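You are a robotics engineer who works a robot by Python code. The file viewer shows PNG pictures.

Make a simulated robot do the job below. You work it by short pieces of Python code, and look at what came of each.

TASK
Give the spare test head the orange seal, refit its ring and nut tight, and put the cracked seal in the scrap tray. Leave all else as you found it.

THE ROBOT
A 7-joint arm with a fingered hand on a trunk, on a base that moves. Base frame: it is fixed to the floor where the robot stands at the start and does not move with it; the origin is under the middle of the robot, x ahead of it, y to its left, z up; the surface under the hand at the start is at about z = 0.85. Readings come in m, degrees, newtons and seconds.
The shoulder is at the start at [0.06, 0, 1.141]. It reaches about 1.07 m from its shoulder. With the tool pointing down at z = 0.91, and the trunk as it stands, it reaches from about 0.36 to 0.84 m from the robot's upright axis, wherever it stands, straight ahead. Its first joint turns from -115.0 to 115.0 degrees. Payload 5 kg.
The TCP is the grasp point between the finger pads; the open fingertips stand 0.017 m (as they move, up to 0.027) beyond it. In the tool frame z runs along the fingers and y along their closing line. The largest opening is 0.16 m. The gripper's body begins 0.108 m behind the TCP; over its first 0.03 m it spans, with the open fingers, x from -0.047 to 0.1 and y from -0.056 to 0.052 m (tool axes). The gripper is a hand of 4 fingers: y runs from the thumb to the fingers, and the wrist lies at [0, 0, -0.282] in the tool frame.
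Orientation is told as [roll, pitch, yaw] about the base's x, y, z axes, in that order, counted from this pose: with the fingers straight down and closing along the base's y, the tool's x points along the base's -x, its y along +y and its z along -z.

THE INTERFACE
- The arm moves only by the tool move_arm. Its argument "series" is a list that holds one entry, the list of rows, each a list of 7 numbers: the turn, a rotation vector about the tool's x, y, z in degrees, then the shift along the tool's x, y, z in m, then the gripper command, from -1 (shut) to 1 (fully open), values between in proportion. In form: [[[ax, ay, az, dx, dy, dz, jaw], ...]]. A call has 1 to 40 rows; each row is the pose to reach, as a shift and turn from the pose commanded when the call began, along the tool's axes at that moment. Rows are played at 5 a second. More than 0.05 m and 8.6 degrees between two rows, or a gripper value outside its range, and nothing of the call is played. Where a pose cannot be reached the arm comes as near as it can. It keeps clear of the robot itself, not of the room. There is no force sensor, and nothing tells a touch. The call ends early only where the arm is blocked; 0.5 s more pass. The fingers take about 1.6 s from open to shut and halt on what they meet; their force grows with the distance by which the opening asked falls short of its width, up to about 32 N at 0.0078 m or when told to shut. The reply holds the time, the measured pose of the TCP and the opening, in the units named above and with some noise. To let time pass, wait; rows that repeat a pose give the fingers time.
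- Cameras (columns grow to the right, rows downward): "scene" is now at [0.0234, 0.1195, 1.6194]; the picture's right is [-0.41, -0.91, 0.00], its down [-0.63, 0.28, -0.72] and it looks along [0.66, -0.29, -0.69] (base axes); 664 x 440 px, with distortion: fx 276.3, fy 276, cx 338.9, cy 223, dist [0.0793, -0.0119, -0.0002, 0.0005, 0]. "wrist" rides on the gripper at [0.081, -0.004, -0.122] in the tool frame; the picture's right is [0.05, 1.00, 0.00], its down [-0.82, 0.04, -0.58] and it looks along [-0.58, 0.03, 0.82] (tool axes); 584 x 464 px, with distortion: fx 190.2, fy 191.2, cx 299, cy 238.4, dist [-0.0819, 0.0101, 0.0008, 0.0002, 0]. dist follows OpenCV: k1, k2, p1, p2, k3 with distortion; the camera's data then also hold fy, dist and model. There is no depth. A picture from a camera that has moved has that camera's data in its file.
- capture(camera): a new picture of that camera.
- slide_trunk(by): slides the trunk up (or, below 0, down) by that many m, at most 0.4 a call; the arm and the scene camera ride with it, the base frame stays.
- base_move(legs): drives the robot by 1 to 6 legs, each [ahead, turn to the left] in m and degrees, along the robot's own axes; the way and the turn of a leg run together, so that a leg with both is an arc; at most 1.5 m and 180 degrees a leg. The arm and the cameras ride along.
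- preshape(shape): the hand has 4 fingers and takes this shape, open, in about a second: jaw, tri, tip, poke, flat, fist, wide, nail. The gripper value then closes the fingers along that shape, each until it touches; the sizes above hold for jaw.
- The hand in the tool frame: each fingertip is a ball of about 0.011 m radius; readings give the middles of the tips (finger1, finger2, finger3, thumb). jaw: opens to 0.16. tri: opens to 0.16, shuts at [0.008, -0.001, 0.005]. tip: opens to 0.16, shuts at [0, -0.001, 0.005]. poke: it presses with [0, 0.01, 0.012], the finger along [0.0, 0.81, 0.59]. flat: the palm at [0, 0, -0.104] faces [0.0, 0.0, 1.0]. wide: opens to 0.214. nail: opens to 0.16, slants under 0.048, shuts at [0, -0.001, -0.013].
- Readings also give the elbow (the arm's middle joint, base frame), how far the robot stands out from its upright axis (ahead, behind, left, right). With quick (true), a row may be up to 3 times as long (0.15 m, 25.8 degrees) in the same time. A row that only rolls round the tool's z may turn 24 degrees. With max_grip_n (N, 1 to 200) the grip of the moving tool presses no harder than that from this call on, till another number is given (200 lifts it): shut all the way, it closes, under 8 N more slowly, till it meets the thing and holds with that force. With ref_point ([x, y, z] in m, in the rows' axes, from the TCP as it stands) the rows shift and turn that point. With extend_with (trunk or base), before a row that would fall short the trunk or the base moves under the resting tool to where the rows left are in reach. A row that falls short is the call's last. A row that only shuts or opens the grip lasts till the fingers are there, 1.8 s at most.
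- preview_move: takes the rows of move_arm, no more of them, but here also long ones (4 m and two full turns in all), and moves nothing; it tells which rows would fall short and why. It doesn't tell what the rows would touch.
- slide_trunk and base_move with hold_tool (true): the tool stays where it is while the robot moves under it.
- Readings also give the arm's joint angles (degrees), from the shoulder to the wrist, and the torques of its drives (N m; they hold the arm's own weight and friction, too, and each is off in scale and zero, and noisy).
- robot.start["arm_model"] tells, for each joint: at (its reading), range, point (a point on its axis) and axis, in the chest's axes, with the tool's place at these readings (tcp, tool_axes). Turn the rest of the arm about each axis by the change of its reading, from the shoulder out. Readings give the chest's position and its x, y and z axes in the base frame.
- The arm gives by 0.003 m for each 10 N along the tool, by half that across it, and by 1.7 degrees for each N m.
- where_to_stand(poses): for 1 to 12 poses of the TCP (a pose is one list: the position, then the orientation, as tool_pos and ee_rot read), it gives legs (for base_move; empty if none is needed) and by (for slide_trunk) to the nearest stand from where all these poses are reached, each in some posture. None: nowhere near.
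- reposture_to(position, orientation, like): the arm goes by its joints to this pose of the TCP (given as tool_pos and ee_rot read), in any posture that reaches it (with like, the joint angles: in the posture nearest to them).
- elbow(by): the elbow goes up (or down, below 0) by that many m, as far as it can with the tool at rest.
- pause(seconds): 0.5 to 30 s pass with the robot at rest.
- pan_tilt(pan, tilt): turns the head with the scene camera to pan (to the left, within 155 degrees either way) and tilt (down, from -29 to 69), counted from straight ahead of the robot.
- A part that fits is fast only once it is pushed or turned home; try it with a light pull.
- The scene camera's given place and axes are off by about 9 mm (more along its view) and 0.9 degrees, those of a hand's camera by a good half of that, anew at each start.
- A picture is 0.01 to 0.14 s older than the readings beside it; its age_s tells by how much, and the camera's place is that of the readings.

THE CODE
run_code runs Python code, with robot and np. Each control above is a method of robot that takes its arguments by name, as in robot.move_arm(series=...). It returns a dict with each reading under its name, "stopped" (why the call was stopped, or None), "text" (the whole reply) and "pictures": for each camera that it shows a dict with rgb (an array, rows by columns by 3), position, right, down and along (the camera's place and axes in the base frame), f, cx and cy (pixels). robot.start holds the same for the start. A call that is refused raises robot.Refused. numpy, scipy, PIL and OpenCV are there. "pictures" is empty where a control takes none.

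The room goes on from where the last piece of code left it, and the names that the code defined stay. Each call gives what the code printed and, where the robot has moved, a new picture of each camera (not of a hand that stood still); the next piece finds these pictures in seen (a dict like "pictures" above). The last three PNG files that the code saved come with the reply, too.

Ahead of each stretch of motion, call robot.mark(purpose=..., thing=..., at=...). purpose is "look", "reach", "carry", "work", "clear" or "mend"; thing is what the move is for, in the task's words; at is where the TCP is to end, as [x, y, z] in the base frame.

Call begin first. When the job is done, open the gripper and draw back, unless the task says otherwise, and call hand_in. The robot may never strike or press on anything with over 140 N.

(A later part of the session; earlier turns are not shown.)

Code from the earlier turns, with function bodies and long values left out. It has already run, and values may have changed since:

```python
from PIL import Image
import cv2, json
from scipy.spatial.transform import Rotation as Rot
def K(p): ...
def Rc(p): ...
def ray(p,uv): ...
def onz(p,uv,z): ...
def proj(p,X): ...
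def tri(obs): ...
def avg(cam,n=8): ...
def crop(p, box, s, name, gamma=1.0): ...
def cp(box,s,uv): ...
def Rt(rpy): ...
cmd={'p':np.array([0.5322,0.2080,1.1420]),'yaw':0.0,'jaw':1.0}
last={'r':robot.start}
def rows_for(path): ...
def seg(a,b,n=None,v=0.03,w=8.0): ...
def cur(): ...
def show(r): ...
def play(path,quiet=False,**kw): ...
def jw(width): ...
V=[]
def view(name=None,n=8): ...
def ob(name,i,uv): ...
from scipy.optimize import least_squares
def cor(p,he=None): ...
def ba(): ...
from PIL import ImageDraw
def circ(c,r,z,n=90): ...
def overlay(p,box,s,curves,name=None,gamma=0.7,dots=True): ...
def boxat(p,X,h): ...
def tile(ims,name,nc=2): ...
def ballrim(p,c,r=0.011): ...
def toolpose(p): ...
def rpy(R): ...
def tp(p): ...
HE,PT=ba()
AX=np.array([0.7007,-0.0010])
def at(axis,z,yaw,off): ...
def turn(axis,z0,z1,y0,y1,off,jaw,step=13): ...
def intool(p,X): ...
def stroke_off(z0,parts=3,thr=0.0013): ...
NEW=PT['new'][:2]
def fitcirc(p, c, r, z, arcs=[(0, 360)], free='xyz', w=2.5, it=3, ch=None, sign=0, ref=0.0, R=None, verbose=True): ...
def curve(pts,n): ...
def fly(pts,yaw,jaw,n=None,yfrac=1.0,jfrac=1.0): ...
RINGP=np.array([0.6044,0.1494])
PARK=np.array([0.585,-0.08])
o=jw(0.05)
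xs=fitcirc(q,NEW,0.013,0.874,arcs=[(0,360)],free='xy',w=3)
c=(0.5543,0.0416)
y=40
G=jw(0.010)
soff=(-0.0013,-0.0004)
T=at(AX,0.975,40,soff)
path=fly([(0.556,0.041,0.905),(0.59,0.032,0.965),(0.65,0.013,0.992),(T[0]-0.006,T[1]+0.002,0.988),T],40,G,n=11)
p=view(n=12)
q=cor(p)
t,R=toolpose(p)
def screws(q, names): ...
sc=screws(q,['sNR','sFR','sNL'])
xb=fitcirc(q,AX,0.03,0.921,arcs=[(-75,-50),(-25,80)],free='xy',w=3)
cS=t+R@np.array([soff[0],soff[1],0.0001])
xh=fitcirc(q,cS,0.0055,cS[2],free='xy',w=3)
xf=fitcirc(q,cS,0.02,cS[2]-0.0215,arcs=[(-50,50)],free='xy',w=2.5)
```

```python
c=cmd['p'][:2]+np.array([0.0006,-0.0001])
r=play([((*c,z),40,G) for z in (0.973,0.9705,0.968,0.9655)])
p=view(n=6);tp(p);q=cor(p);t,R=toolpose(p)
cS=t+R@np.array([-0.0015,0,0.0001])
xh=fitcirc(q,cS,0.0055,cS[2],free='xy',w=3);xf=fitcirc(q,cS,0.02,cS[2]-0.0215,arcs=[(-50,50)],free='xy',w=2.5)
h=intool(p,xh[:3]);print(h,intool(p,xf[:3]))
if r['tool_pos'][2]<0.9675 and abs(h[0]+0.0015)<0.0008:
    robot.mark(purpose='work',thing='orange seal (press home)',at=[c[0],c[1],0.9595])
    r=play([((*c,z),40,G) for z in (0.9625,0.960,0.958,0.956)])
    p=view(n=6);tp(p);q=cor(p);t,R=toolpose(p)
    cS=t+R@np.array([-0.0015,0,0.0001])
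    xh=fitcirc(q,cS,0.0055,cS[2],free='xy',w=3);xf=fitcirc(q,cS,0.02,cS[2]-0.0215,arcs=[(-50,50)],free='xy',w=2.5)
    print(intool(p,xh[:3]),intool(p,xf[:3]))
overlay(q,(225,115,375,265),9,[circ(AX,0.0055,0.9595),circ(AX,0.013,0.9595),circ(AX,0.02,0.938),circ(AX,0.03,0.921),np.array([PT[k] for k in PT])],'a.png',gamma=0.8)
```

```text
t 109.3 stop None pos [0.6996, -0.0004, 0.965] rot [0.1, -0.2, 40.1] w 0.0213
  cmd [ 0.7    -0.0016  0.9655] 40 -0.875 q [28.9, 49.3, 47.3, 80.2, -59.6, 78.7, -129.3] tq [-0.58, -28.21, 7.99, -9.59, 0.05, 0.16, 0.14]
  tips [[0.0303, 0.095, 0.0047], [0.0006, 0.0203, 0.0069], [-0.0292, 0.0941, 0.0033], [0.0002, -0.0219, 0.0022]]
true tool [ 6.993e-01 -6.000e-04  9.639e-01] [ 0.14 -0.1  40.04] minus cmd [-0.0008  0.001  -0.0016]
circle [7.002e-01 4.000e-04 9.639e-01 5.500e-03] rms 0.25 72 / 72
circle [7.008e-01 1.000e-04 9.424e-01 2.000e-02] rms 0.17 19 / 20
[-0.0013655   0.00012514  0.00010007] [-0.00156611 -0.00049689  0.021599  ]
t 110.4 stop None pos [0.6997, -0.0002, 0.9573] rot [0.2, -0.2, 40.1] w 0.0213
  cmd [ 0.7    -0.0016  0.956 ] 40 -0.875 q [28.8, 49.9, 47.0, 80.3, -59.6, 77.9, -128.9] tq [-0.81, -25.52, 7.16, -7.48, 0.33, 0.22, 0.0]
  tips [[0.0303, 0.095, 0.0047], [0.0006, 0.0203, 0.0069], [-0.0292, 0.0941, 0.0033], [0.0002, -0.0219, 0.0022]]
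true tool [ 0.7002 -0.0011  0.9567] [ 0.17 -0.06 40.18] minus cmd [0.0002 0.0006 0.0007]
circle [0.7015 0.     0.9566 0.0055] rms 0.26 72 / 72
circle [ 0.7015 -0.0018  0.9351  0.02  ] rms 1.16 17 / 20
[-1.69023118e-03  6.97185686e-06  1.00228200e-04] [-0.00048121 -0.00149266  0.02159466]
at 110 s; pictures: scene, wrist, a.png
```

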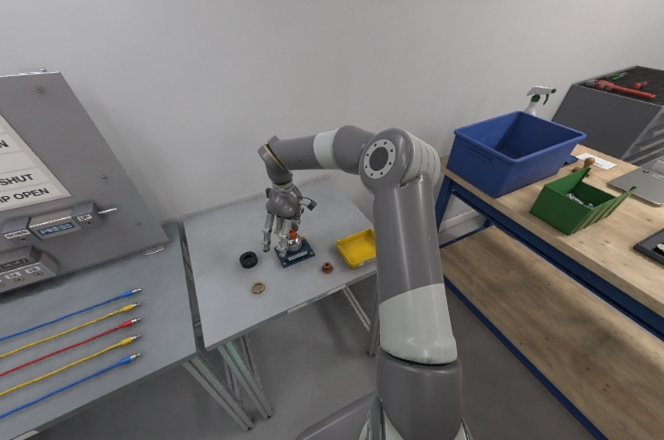

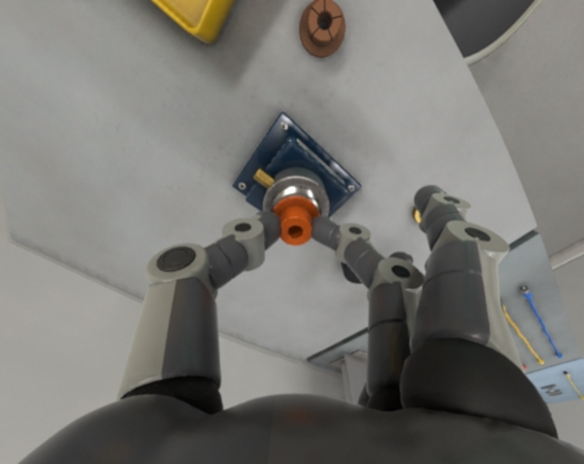

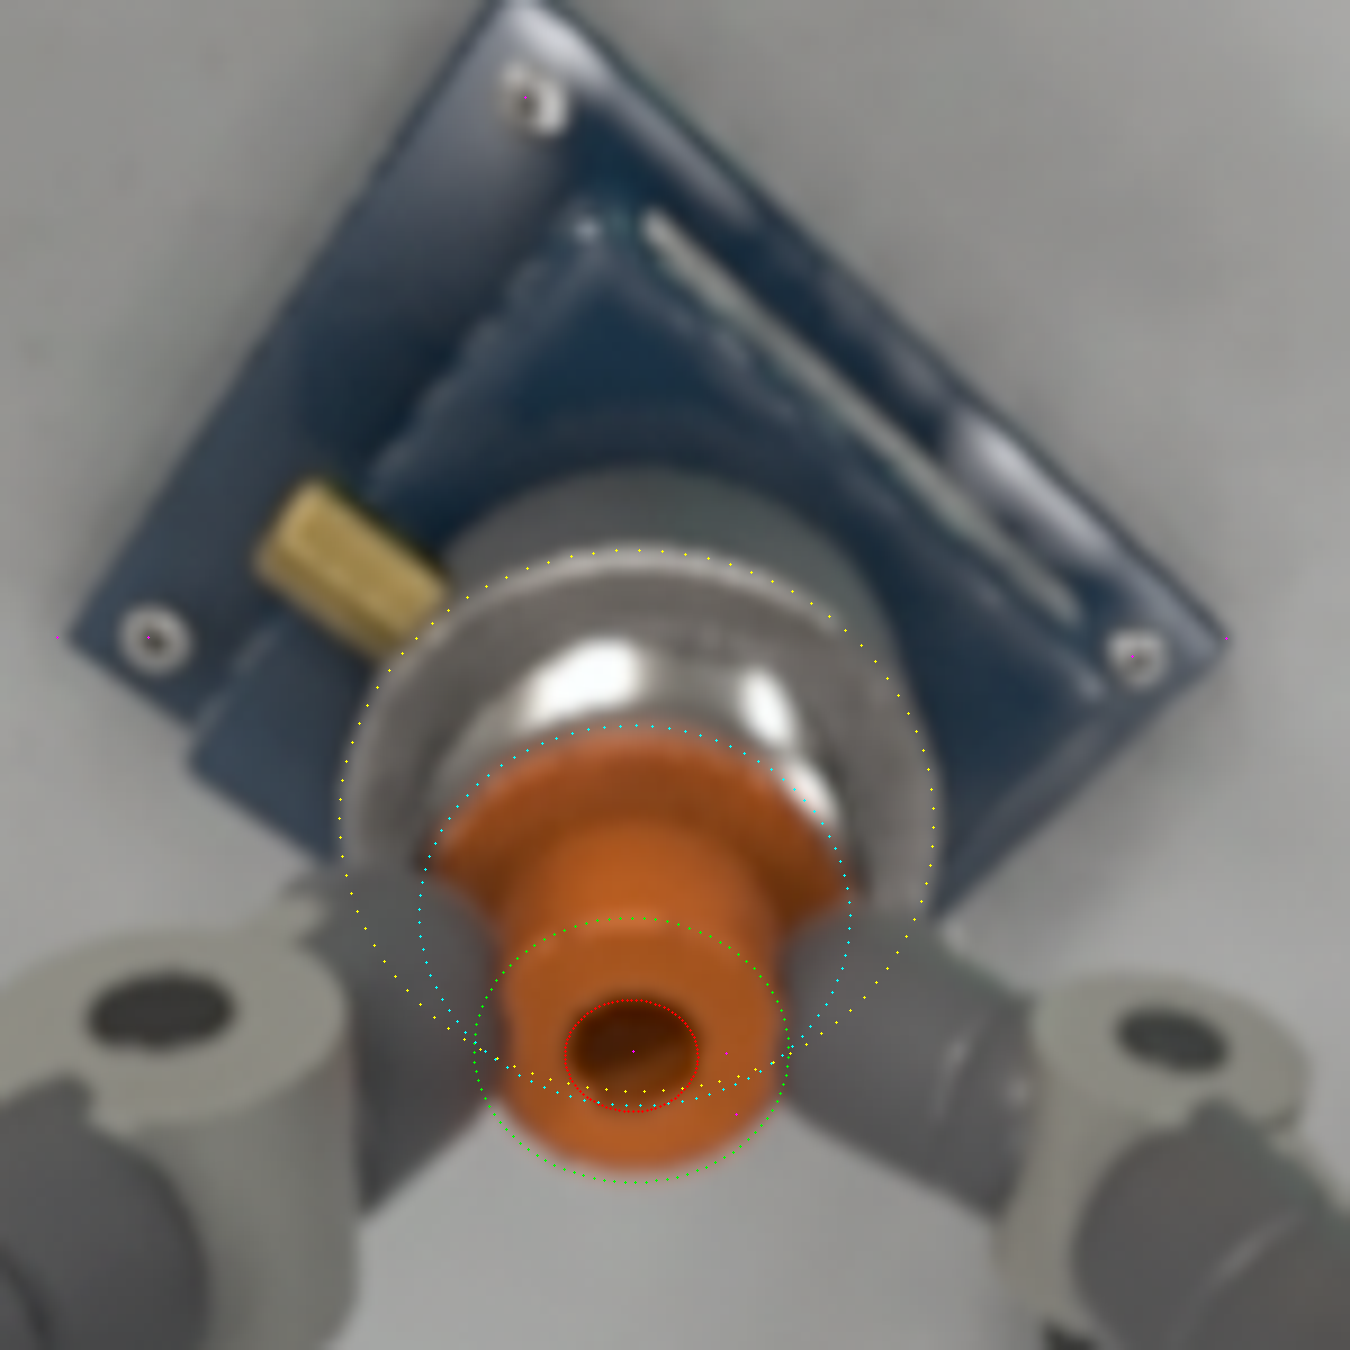

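```python
r=play([((*c,z),40,G) for z in (0.9535,0.951)])
p=view(n=4);tp(p)
r=play([((*c,z),40,G) for z in (0.955,0.958,0.960)])
p=view(n=8);tp(p);q=cor(p)
overlay(q,(225,115,375,265),9,[circ(AX,0.0055,0.9595),circ(AX,0.013,0.9595),circ(AX,0.02,0.938),circ(AX,0.03,0.921),np.array([PT[k] for k in PT])],'a.png',gamma=0.8)
```

```text
t 111.0 stop None pos [0.7009, -0.0014, 0.9564] rot [-0.1, -0.3, 40.1] w 0.0216
  cmd [ 0.7    -0.0016  0.951 ] 40 -0.875 q [28.9, 50.0, 47.0, 80.4, -59.6, 77.6, -128.8] tq [-0.22, -20.7, 4.68, -4.8, -0.04, 0.03, 0.0]
  tips [[0.0303, 0.095, 0.0047], [0.0006, 0.0203, 0.0069], [-0.0292, 0.0941, 0.0033], [0.0002, -0.0219, 0.0022]]
true tool [ 0.7005 -0.0014  0.9567] [-0.   -0.25 40.03] minus cmd [0.0005 0.0002 0.0057]
t 111.9 stop None pos [0.699, -0.0011, 0.9597] rot [0.1, -0.1, 40.0] w 0.0211
  cmd [ 0.7    -0.0016  0.96  ] 40 -0.875 q [28.9, 49.5, 47.0, 80.5, -59.4, 78.0, -129.0] tq [-0.36, -27.99, 7.5, -9.16, -0.03, 0.19, 0.04]
  tips [[0.0303, 0.095, 0.0047], [0.0006, 0.0203, 0.0069], [-0.0292, 0.0941, 0.0033], [0.0, -0.0218, 0.0039]]
true tool [ 0.6991 -0.0013  0.9599] [ 0.18 -0.08 39.95] minus cmd [-0.001   0.0004 -0.0001]
at 112 s; pictures: scene, wrist, a.png
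```

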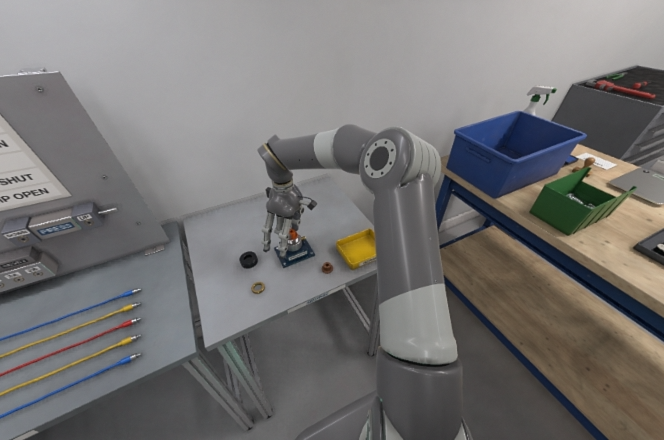

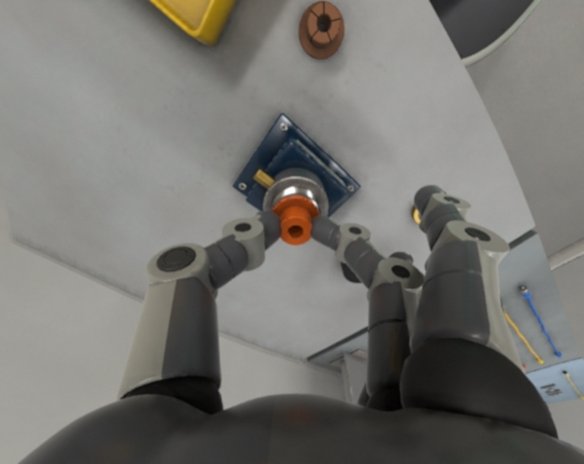

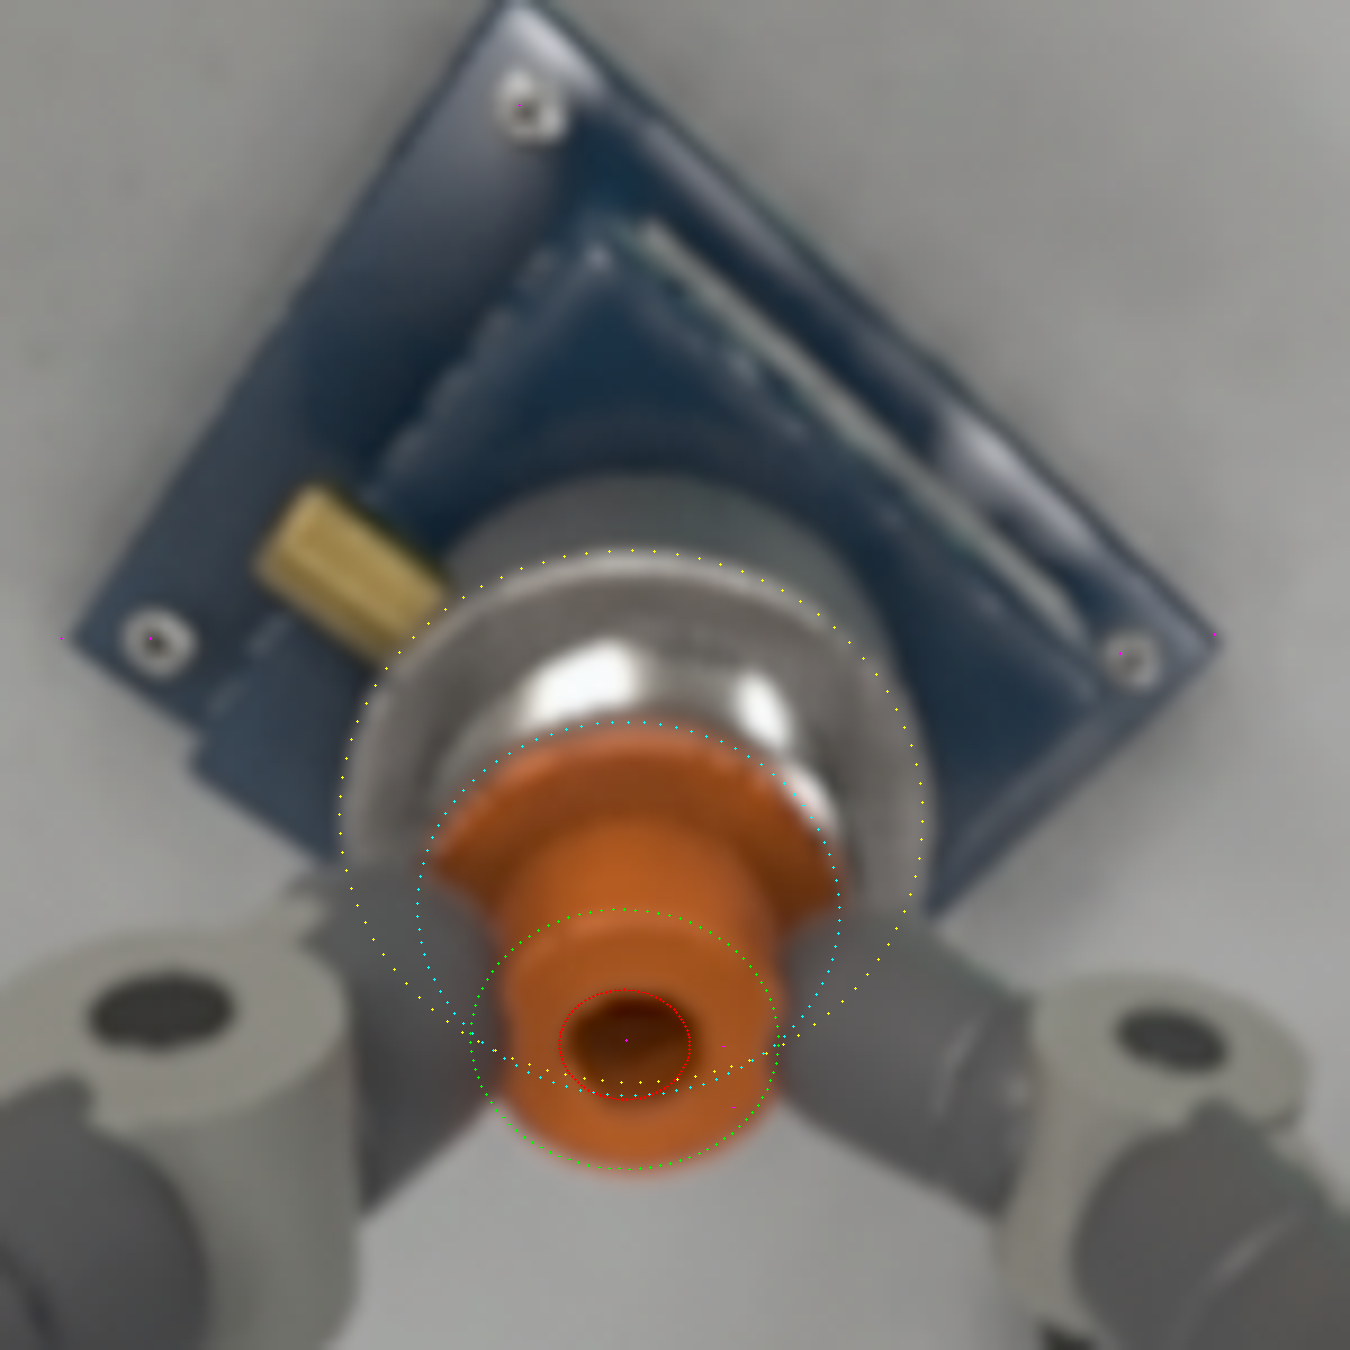

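```python
r=play([((*c,z),40,G) for z in (0.9565,0.952,0.948)])
robot.mark(purpose='clear',thing='orange seal',at=[0.70,0.0,0.99])
o=jw(0.05)
r=play([((*c,0.953),40,G),((*c,0.9575),40,G),((*c,0.9578),40,jw(0.034)),((*c,0.961),40,o),((*c,0.974),40,o),((*c,0.988),40,o)])
p=view(n=10);tp(p);q=cor(p);inew=len(V)-1
xh=fitcirc(q,AX,0.0055,0.9588,free='xy',w=3);xf=fitcirc(q,AX,0.02,0.938,arcs=[(-90,90)],free='xy',w=2.5)
xb=fitcirc(q,AX,0.03,0.921,arcs=[(-100,-50),(-25,100)],free='xy',w=3)
overlay(q,(225,115,375,265),9,[circ(xh,0.0055,0.9588),circ(xh,0.013,0.9588),circ(xf,0.02,0.938),circ(xb,0.03,0.921),np.array([PT[k] for k in PT])],'a.png',gamma=0.8)
```

```text
t 112.8 stop None pos [0.6996, 0.0, 0.957] rot [0.1, -0.3, 40.0] w 0.0218
  cmd [ 0.7    -0.0016  0.948 ] 40 -0.875 q [28.8, 50.0, 46.8, 80.5, -59.4, 77.4, -128.7] tq [-1.83, -17.12, 4.46, -4.41, 0.12, -0.5, 0.04]
  tips [[0.0303, 0.095, 0.0047], [0.0003, 0.0199, 0.0059], [-0.0292, 0.0941, 0.0033], [0.0, -0.0218, 0.0039]]
t 115.3 stop None pos [0.7003, -0.0006, 0.9875] rot [-0.1, -0.1, 40.1] w 0.0499
  cmd [ 0.7    -0.0016  0.988 ] 40 -0.375 q [28.7, 47.5, 47.0, 79.1, -58.5, 80.9, -131.3] tq [-0.8, -26.8, 8.02, -9.11, 0.06, 0.19, 0.01]
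  tips [[0.0298, 0.1249, -0.0154], [0.0004, 0.036, 0.0059], [-0.0298, 0.125, -0.0159], [0.0004, -0.0375, 0.0033]]
true tool [ 0.7013 -0.0013  0.9871] [ 0.07 -0.11 40.02] minus cmd [ 0.0013  0.0003 -0.0009]
circle [ 0.7015 -0.0015  0.9588  0.0055] rms 0.11 72 / 72
circle [ 0.7001 -0.0017  0.938   0.02  ] rms 1.07 33 / 36
circle [ 0.7015 -0.0014  0.921   0.03  ] rms 0.34 35 / 35
at 115 s; pictures: scene, wrist, a.png
```

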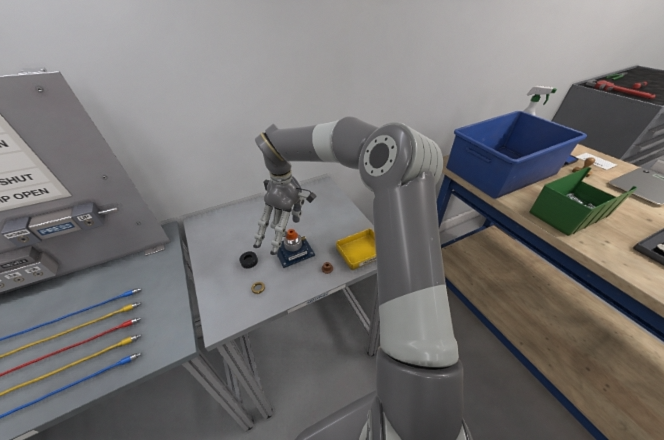

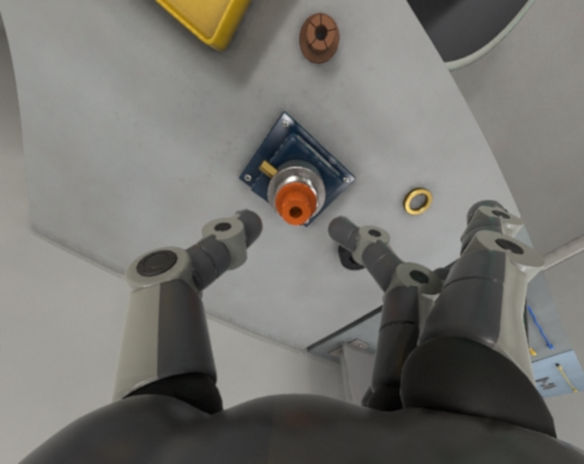

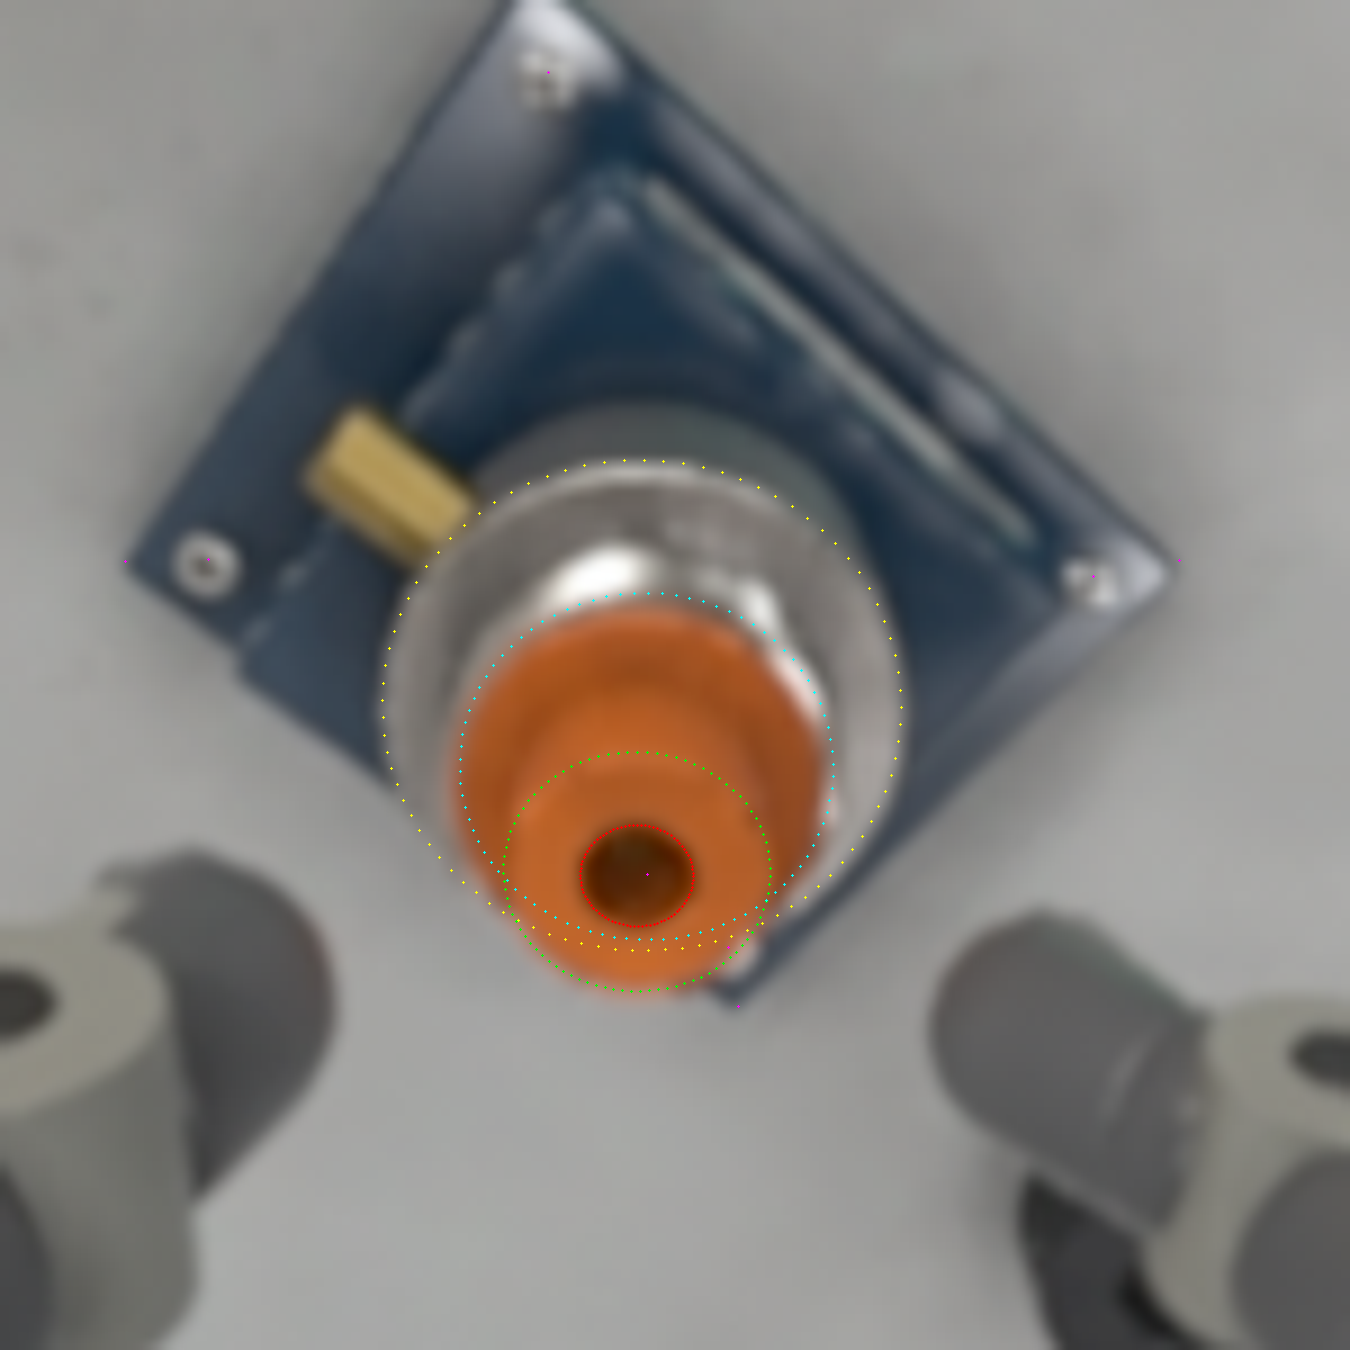

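```python
robot.mark(purpose='reach',thing='ring',at=[0.6044,0.1494,0.87])
r=robot.preshape(shape='nail'); last['r']=r; cmd['jaw']=1.0; show(r)
path=fly([(0.675,0.04,0.988),(0.625,0.118,0.955),(0.606,0.147,0.915),(*RINGP,0.893)],40,jw(0.048),n=10,jfrac=0.7)
r=play(path)
p=view(n=8);tp(p);q=cor(p);t,R=toolpose(p);ft=r['fingertips']
xr=fitcirc(q,RINGP,0.0197,0.8605,arcs=[(70,290)],free='xy',w=3,sign=-1,ch=[1,0.5,-1.5])
print(intool(p,xr[:3]))
overlay(q,(215,150,385,290),8,[circ(xr,0.014,0.8605),circ(xr,0.0195,0.8605),circ(xr,0.0195,0.8525),ballrim(q,t+R@np.array(ft[1])),ballrim(q,t+R@np.array(ft[3]))],'a.png',gamma=0.7)
```

```text
t 116.2 stop None pos [0.7001, -0.0008, 0.9872] rot [-0.1, -0.1, 40.1] w 0.1596
  cmd [ 0.7    -0.0016  0.988 ] 40 1.0 q [28.7, 47.6, 47.0, 79.1, -58.5, 81.0, -131.3] tq [-0.83, -27.36, 8.54, -8.99, 0.08, 0.12, 0.08]
  tips [[0.0298, 0.1249, -0.0154], [0.0003, 0.089, 0.0067], [-0.0298, 0.125, -0.0159], [0.0, -0.0896, 0.0053]]
t 118.7 stop None pos [0.6028, 0.1506, 0.8941] rot [-0.1, -0.1, 40.1] w 0.0516
  cmd [0.6044 0.1494 0.893 ] 40 -0.4 q [19.8, 47.1, 48.5, 99.6, -59.8, 62.7, -100.4] tq [-0.06, -24.36, 9.15, -7.46, 0.17, 0.01, 0.11]
  tips [[0.03, 0.1223, -0.0128], [-0.0003, 0.0315, -0.0129], [-0.0299, 0.1206, -0.0113], [0.0002, -0.0379, -0.0087]]
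true tool [0.6036 0.1497 0.894 ] [ 0.15 -0.1  39.98] minus cmd [-0.0008  0.0003  0.001 ]
circle [0.605  0.1499 0.8605 0.0197] rms 0.1 44 / 44
[-0.001095   -0.00079887  0.03345125]
at 119 s; pictures: scene, wrist, a.png
```

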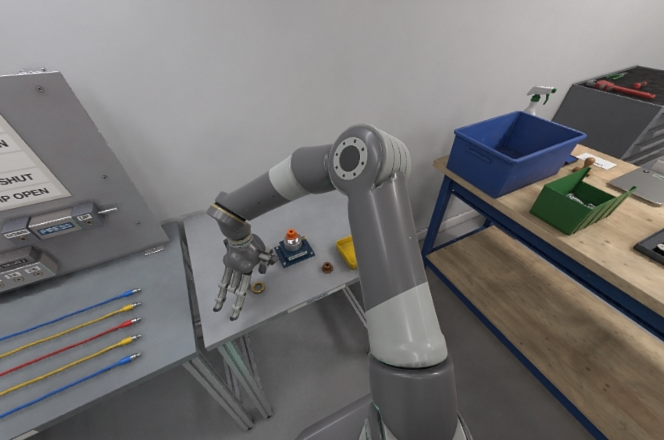

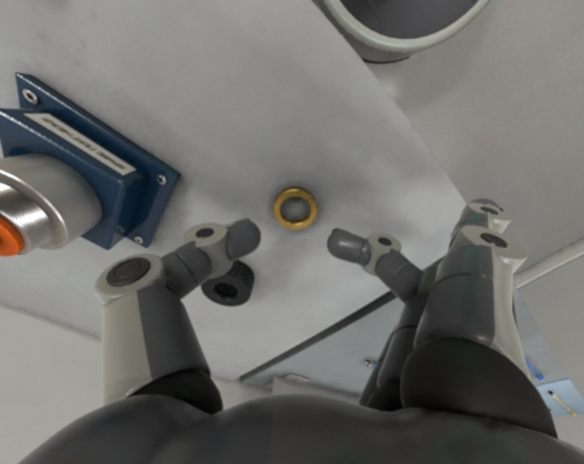

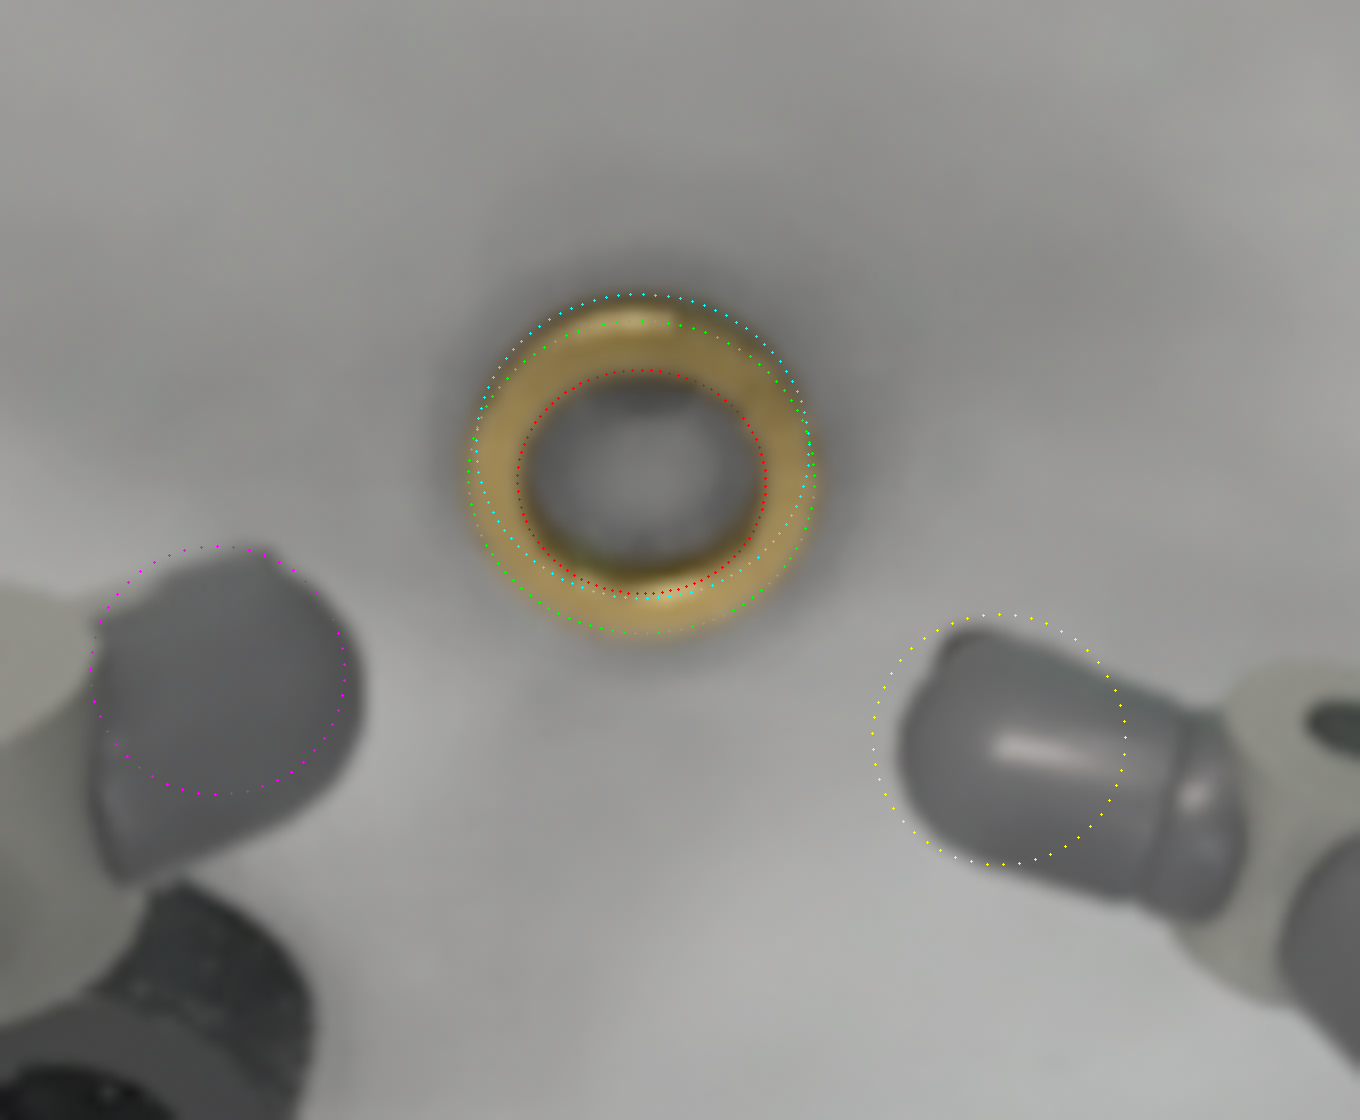

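```python
c=(0.6046,0.1506);o=jw(0.048)
r=play([((*c,z),40,o) for z in (0.878,0.866,0.859,0.855,0.8525)])
p=view(n=8);tp(p);q=cor(p);t,R=toolpose(p);ft=r['fingertips']
xr=fitcirc(q,RINGP,0.0197,0.8605,arcs=[(125,235)],free='xy',w=3,sign=-1,ch=[1,0.5,-1.5])
print(intool(p,xr[:3]))
overlay(q,(215,170,385,290),8,[circ(xr,0.014,0.8605),circ(xr,0.0195,0.8605),circ(xr,0.0195,0.8525),ballrim(q,t+R@np.array(ft[1])),ballrim(q,t+R@np.array(ft[3]))],'a.png',gamma=0.7)
```

```text
t 120.2 stop None pos [0.6022, 0.151, 0.8517] rot [0.0, -0.1, 40.0] w 0.0487
  cmd [0.6046 0.1506 0.8525] 40 -0.4 q [17.8, 50.7, 45.6, 99.6, -61.6, 58.6, -97.1] tq [0.25, -26.28, 8.91, -6.91, 0.09, 0.05, 0.05]
  tips [[0.03, 0.1217, -0.0114], [-0.0003, 0.0347, -0.0113], [-0.0305, 0.125, -0.0153], [0.0002, -0.0372, -0.0144]]
true tool [0.6035 0.1516 0.8523] [ 0.15 -0.13 39.97] minus cmd [-0.0011  0.001  -0.0002]
circle [0.604  0.1504 0.8605 0.0197] rms 0.12 22 / 22
[ 0.00030385 -0.00119819 -0.00820415]
at 120 s; pictures: scene, wrist, a.png
```

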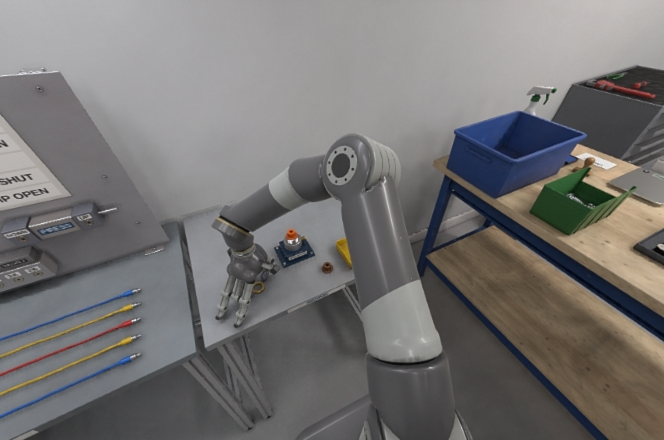

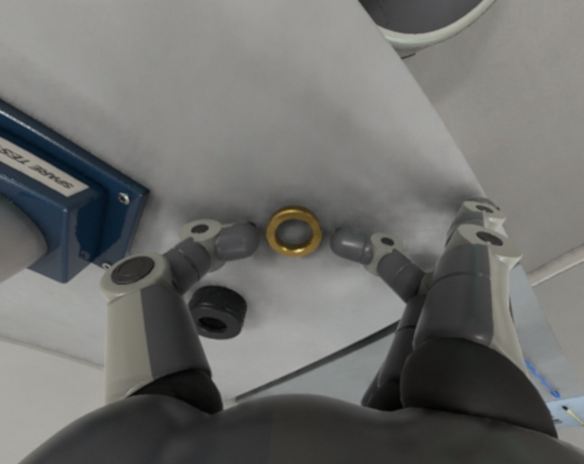

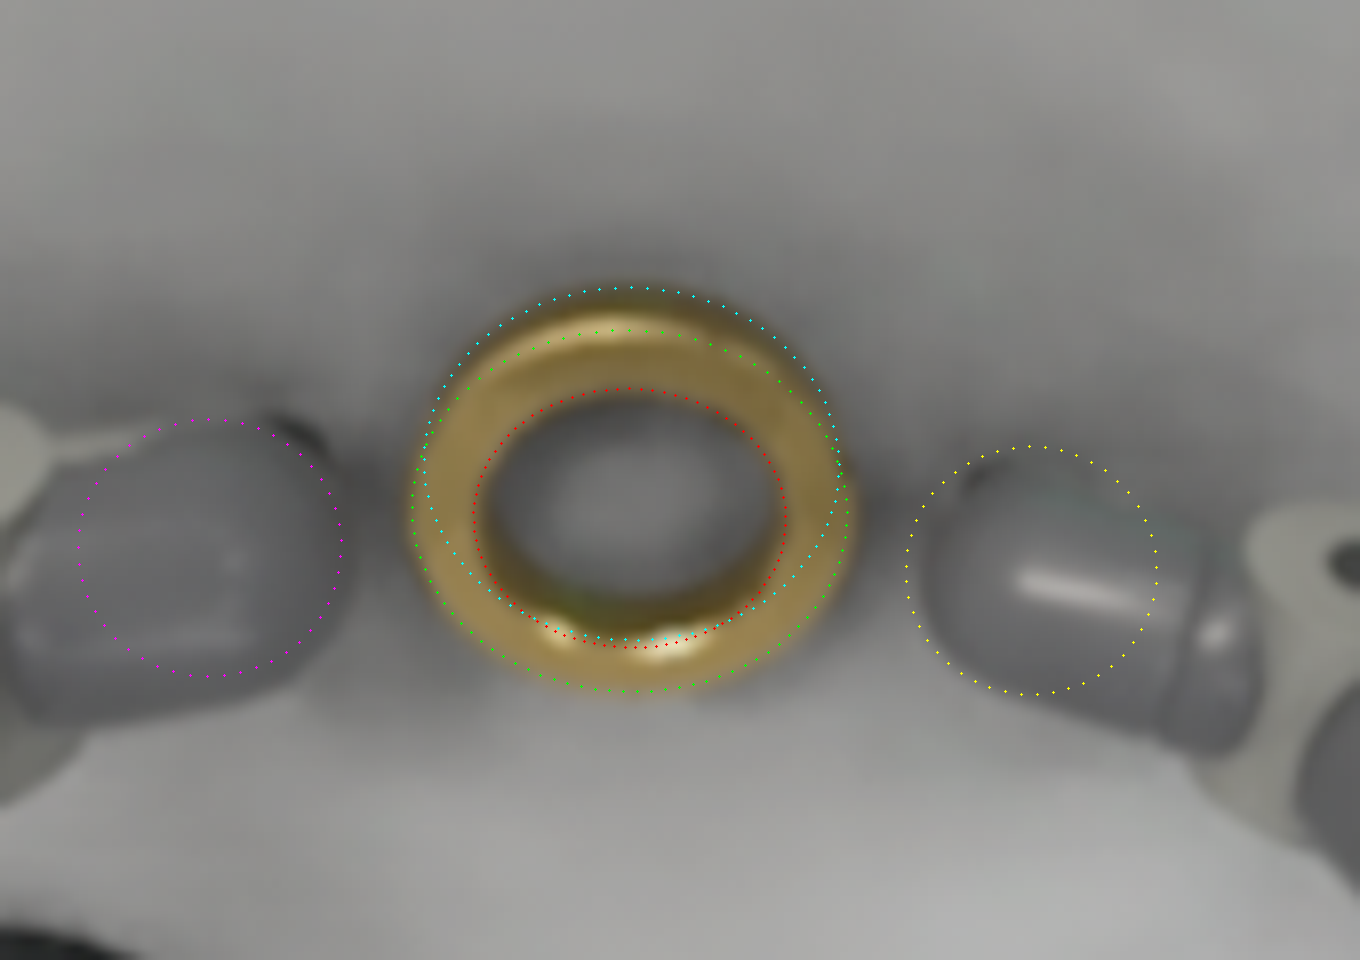

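```python
r=play([((*c,z),40,o) for z in (0.8505,0.849)])
p=view(n=4);tp(p)
```

```text
t 121.1 stop None pos [0.6032, 0.1515, 0.8481] rot [0.2, -0.1, 40.1] w 0.0486
  cmd [0.6046 0.1506 0.849 ] 40 -0.4 q [17.7, 51.1, 45.5, 99.5, -61.7, 58.4, -97.1] tq [0.0, -25.05, 7.27, -6.03, 0.03, -0.13, 0.0]
  tips [[0.03, 0.1212, -0.0117], [-0.0003, 0.0348, -0.0123], [-0.0305, 0.125, -0.0153], [0.0002, -0.0372, -0.0144]]
true tool [0.6039 0.152  0.8487] [ 0.24 -0.09 40.05] minus cmd [-0.0007  0.0014 -0.0003]
at 121 s; pictures: scene, wrist
```

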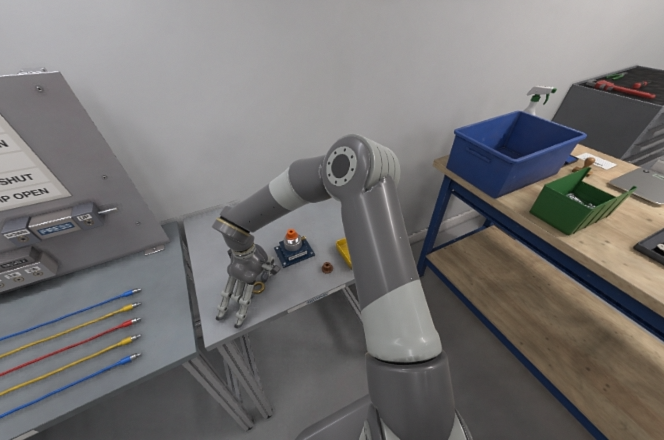

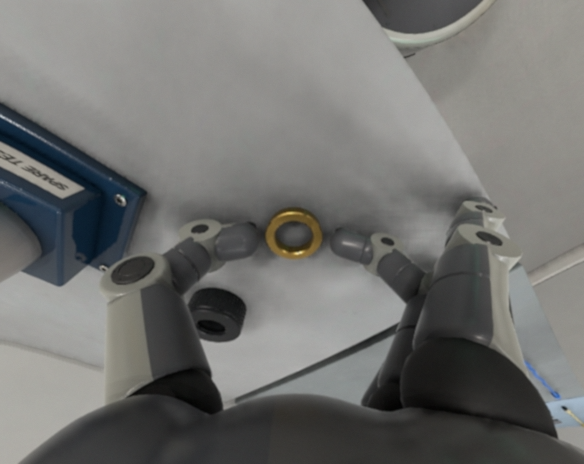

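```python
r=play([((*c,0.847),40,o),((*c,0.847),40,-1)],max_grip_n=5)
p=view(n=4);tp(p)
robot.mark(purpose='carry',thing='ring',at=[0.70,-0.001,0.936])
r=play([((*c,z),40,-1) for z in (0.853,0.861,0.869,0.877)])
p=view(n=8);tp(p);q=cor(p);t,R=toolpose(p);ft=r['fingertips']
overlay(q,(215,170,385,290),8,[ballrim(q,t+R@np.array(ft[1])),ballrim(q,t+R@np.array(ft[3]))],'a.png',gamma=0.7)
```

```text
t 122.2 stop None pos [0.6041, 0.1504, 0.8491] rot [0.0, -0.1, 40.0] w 0.0365
  cmd [0.6046 0.1506 0.847 ] 40 -1 q [17.7, 51.1, 45.3, 99.6, -61.8, 58.1, -96.9] tq [-1.08, -23.12, 7.33, -5.9, -0.03, 0.11, 0.09]
  tips [[0.03, 0.1212, -0.0117], [0.0002, 0.0281, -0.0119], [-0.0305, 0.125, -0.0153], [0.0, -0.0299, -0.0139]]
true tool [0.6053 0.1495 0.848 ] [-1.000e-02 -1.700e-01  3.997e+01] minus cmd [ 0.0007 -0.0011  0.001 ]
t 123.5 stop None pos [0.6039, 0.1528, 0.8752] rot [0.0, -0.1, 40.0] w 0.0314
  cmd [0.6046 0.1506 0.877 ] 40 -1 q [19.1, 49.0, 47.8, 99.5, -61.2, 61.3, -98.8] tq [-0.96, -24.77, 8.21, -7.33, 0.13, 0.17, -0.02]
  tips [[0.0296, 0.109, -0.0024], [0.0, 0.0254, -0.0124], [-0.0299, 0.1026, 0.0008], [0.0002, -0.0292, -0.0144]]
true tool [0.605  0.1518 0.8764] [ 0.   -0.07 40.  ] minus cmd [ 0.0004  0.0012 -0.0006]
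at 123 s; pictures: scene, wrist, a.png
```

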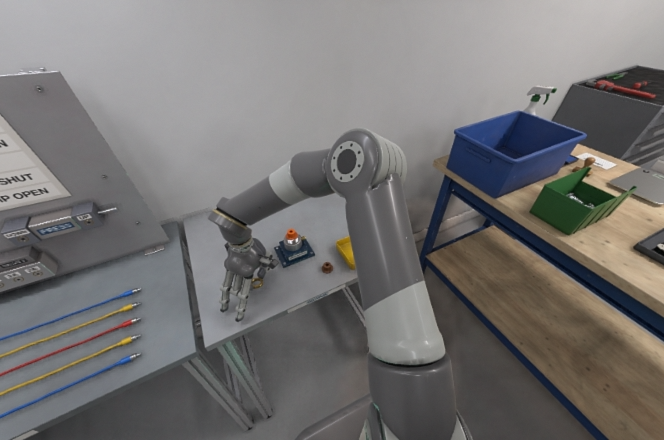

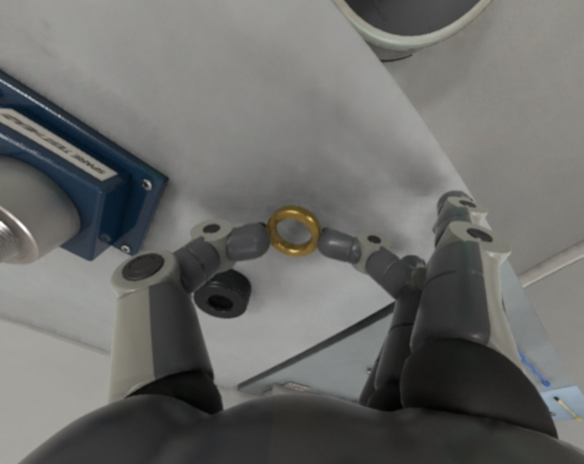

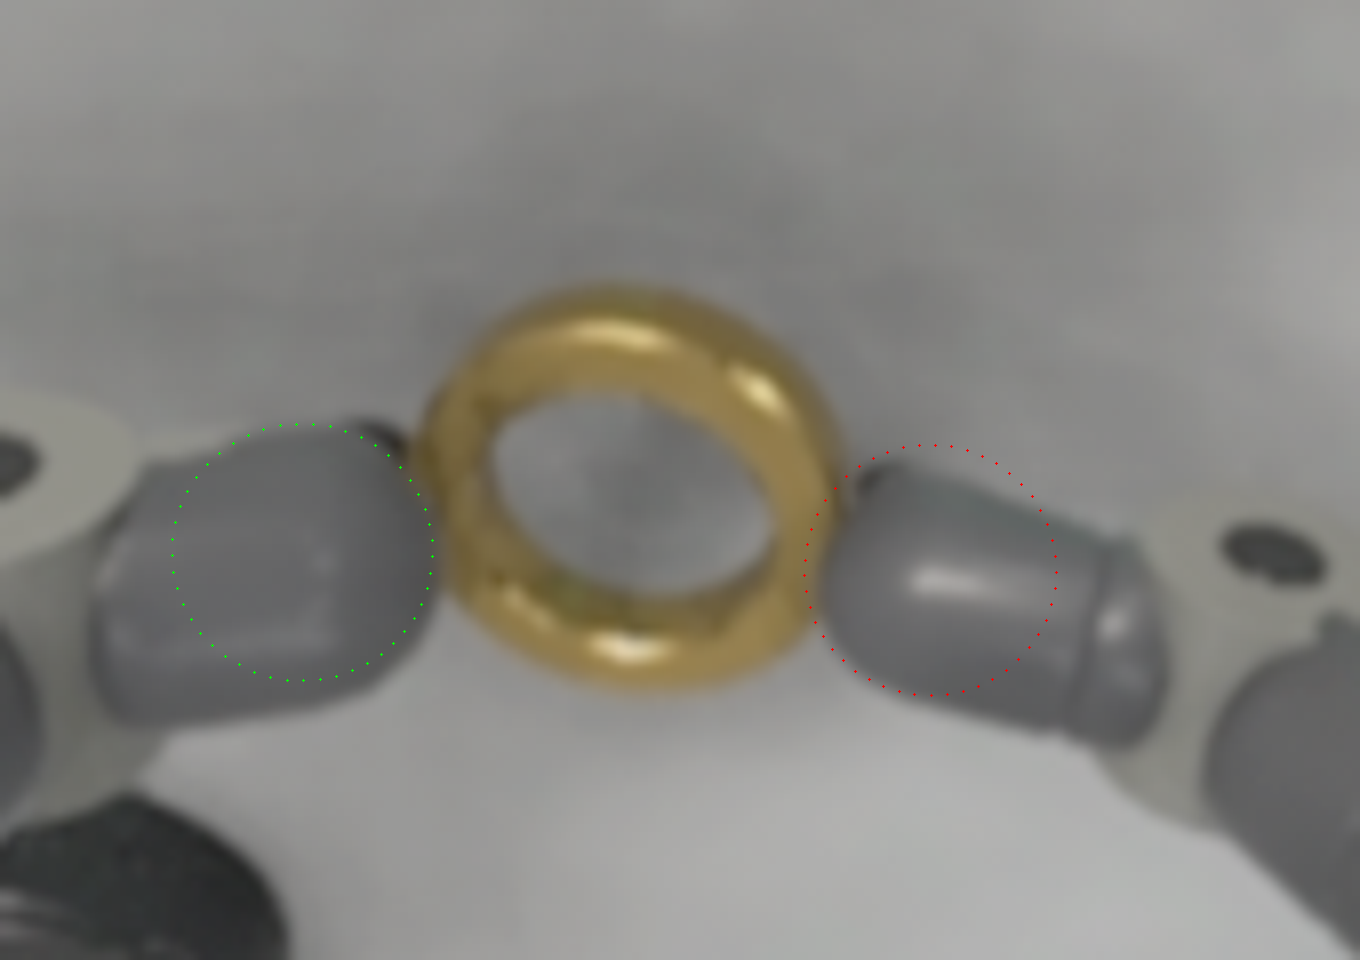

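```python
from skimage import measure
```

```text
Traceback (most recent call last):
  File "code49", line 2, in <module>
    from skimage import measure
ModuleNotFoundError: No module named 'skimage'
at 123 s; pictures: none, as the robot has not moved
```

```python
def toolcam(p):
    t,R=toolpose(p);q=cor(p);o=dict(q);o['position']=R.T@(q['position']-t)
    for k in ('right','down','along'): o[k]=R.T@q[k]
    return o
def ringcircs(x,ro=0.0197,ri=0.014,h=0.008,n=120):
    Rr=Rot.from_rotvec([x[3],x[4],0]).as_matrix()
    return [circ((0,0),r,z,n)@Rr.T+x[:3] for r,z in ((ro,-h/2),(ro,h/2),(ri,-h/2),(ri,h/2))]
def ringpts(p,box=(255,195,335,270),s=8,thr=None):
    im=np.array(Image.fromarray(p['rgb']).crop(box).resize(((box[2]-box[0])*s,(box[3]-box[1])*s),Image.BICUBIC)).astype(float)
    f=(im[...,0]-im[...,2])/(im[...,0]+im[...,2]+20)
    thr=0.5*np.percentile(f[f>0.15],60) if thr is None else thr
    m=(f>thr).astype(np.uint8)
    cs,hh=cv2.findContours(m,cv2.RETR_CCOMP,cv2.CHAIN_APPROX_NONE)
    cs=sorted(cs,key=lambda c:-len(c))[:2]
    return [((c[::6,0]+.5)/s-.5+np.array(box[:2])) for c in cs]
def sd(poly,P):
    poly=poly.astype(np.float32); return np.array([cv2.pointPolygonTest(poly,(float(u),float(v)),True) for u,v in P])
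def fitring(p,x0,outer,inner,pad=0.0):
    tc=toolcam(p)
    def res(x):
        C=[proj(tc,c) for c in ringcircs(x)]
        hull=cv2.convexHull(np.vstack(C[:2]).astype(np.float32))[:,0]
        return np.r_[sd(hull,outer)+x[5],np.minimum(sd(C[2],inner),sd(C[3],inner))-x[5]]
    s=least_squares(res,np.r_[x0,0.0],x_scale=[.001,.001,.001,.05,.05,.3],diff_step=None,jac=lambda x:np.array([(res(x+d)-res(x-d))/(2*d.sum()) for d in np.diag([1e-4,1e-4,1e-4,5e-3,5e-3,0.02])]).T,loss='soft_l1',f_scale=0.3)
    print('ring',s.x[:3].round(4),np.degrees(s.x[3:5]).round(1),'pad',s.x[5].round(2),'rms',np.sqrt(np.mean(s.fun**2)).round(2))
    return s.x[:5]
p=V[-1];outer,inner=ringpts(p)
keep=~((outer[:,1]>224)&(outer[:,1]<249)&(np.abs(outer[:,0]-294)>19))
xr=fitring(p,[0,-0.001,-0.008,0.2,0],outer[keep],inner)
im=overlay(toolcam(p),(255,195,335,270),13,ringcircs(xr),gamma=0.7);d=ImageDraw.Draw(im)
for u,v in np.vstack([outer[keep],inner]): 
    u=(u-255+.5)*13;v=(v-195+.5)*13;d.ellipse([u-2,v-2,u+2,v+2],fill='white')
im.save('a.png')
p0=V[-3];o0,i0=ringpts(p0);x0=fitring(p0,[0,-0.001,-0.008,0.0,0],o0,i0)
p0=V[-2];o0,i0=ringpts(p0);k0=~((o0[:,1]>224)&(o0[:,1]<249)&(np.abs(o0[:,0]-294)>19));x0=fitring(p0,[0,-0.001,-0.008,0.0,0],o0[k0],i0)
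```

```text
ring [ 0.0009 -0.0014 -0.0054] [-10.9   3.3] pad -0.3 rms 0.23
ring [ 0.001  -0.0011 -0.0086] [0.5 2.6] pad -0.15 rms 0.4
ring [-0.0004 -0.0001 -0.0074] [0.2 0.8] pad -0.04 rms 0.27
at 123 s; pictures: a.png
```

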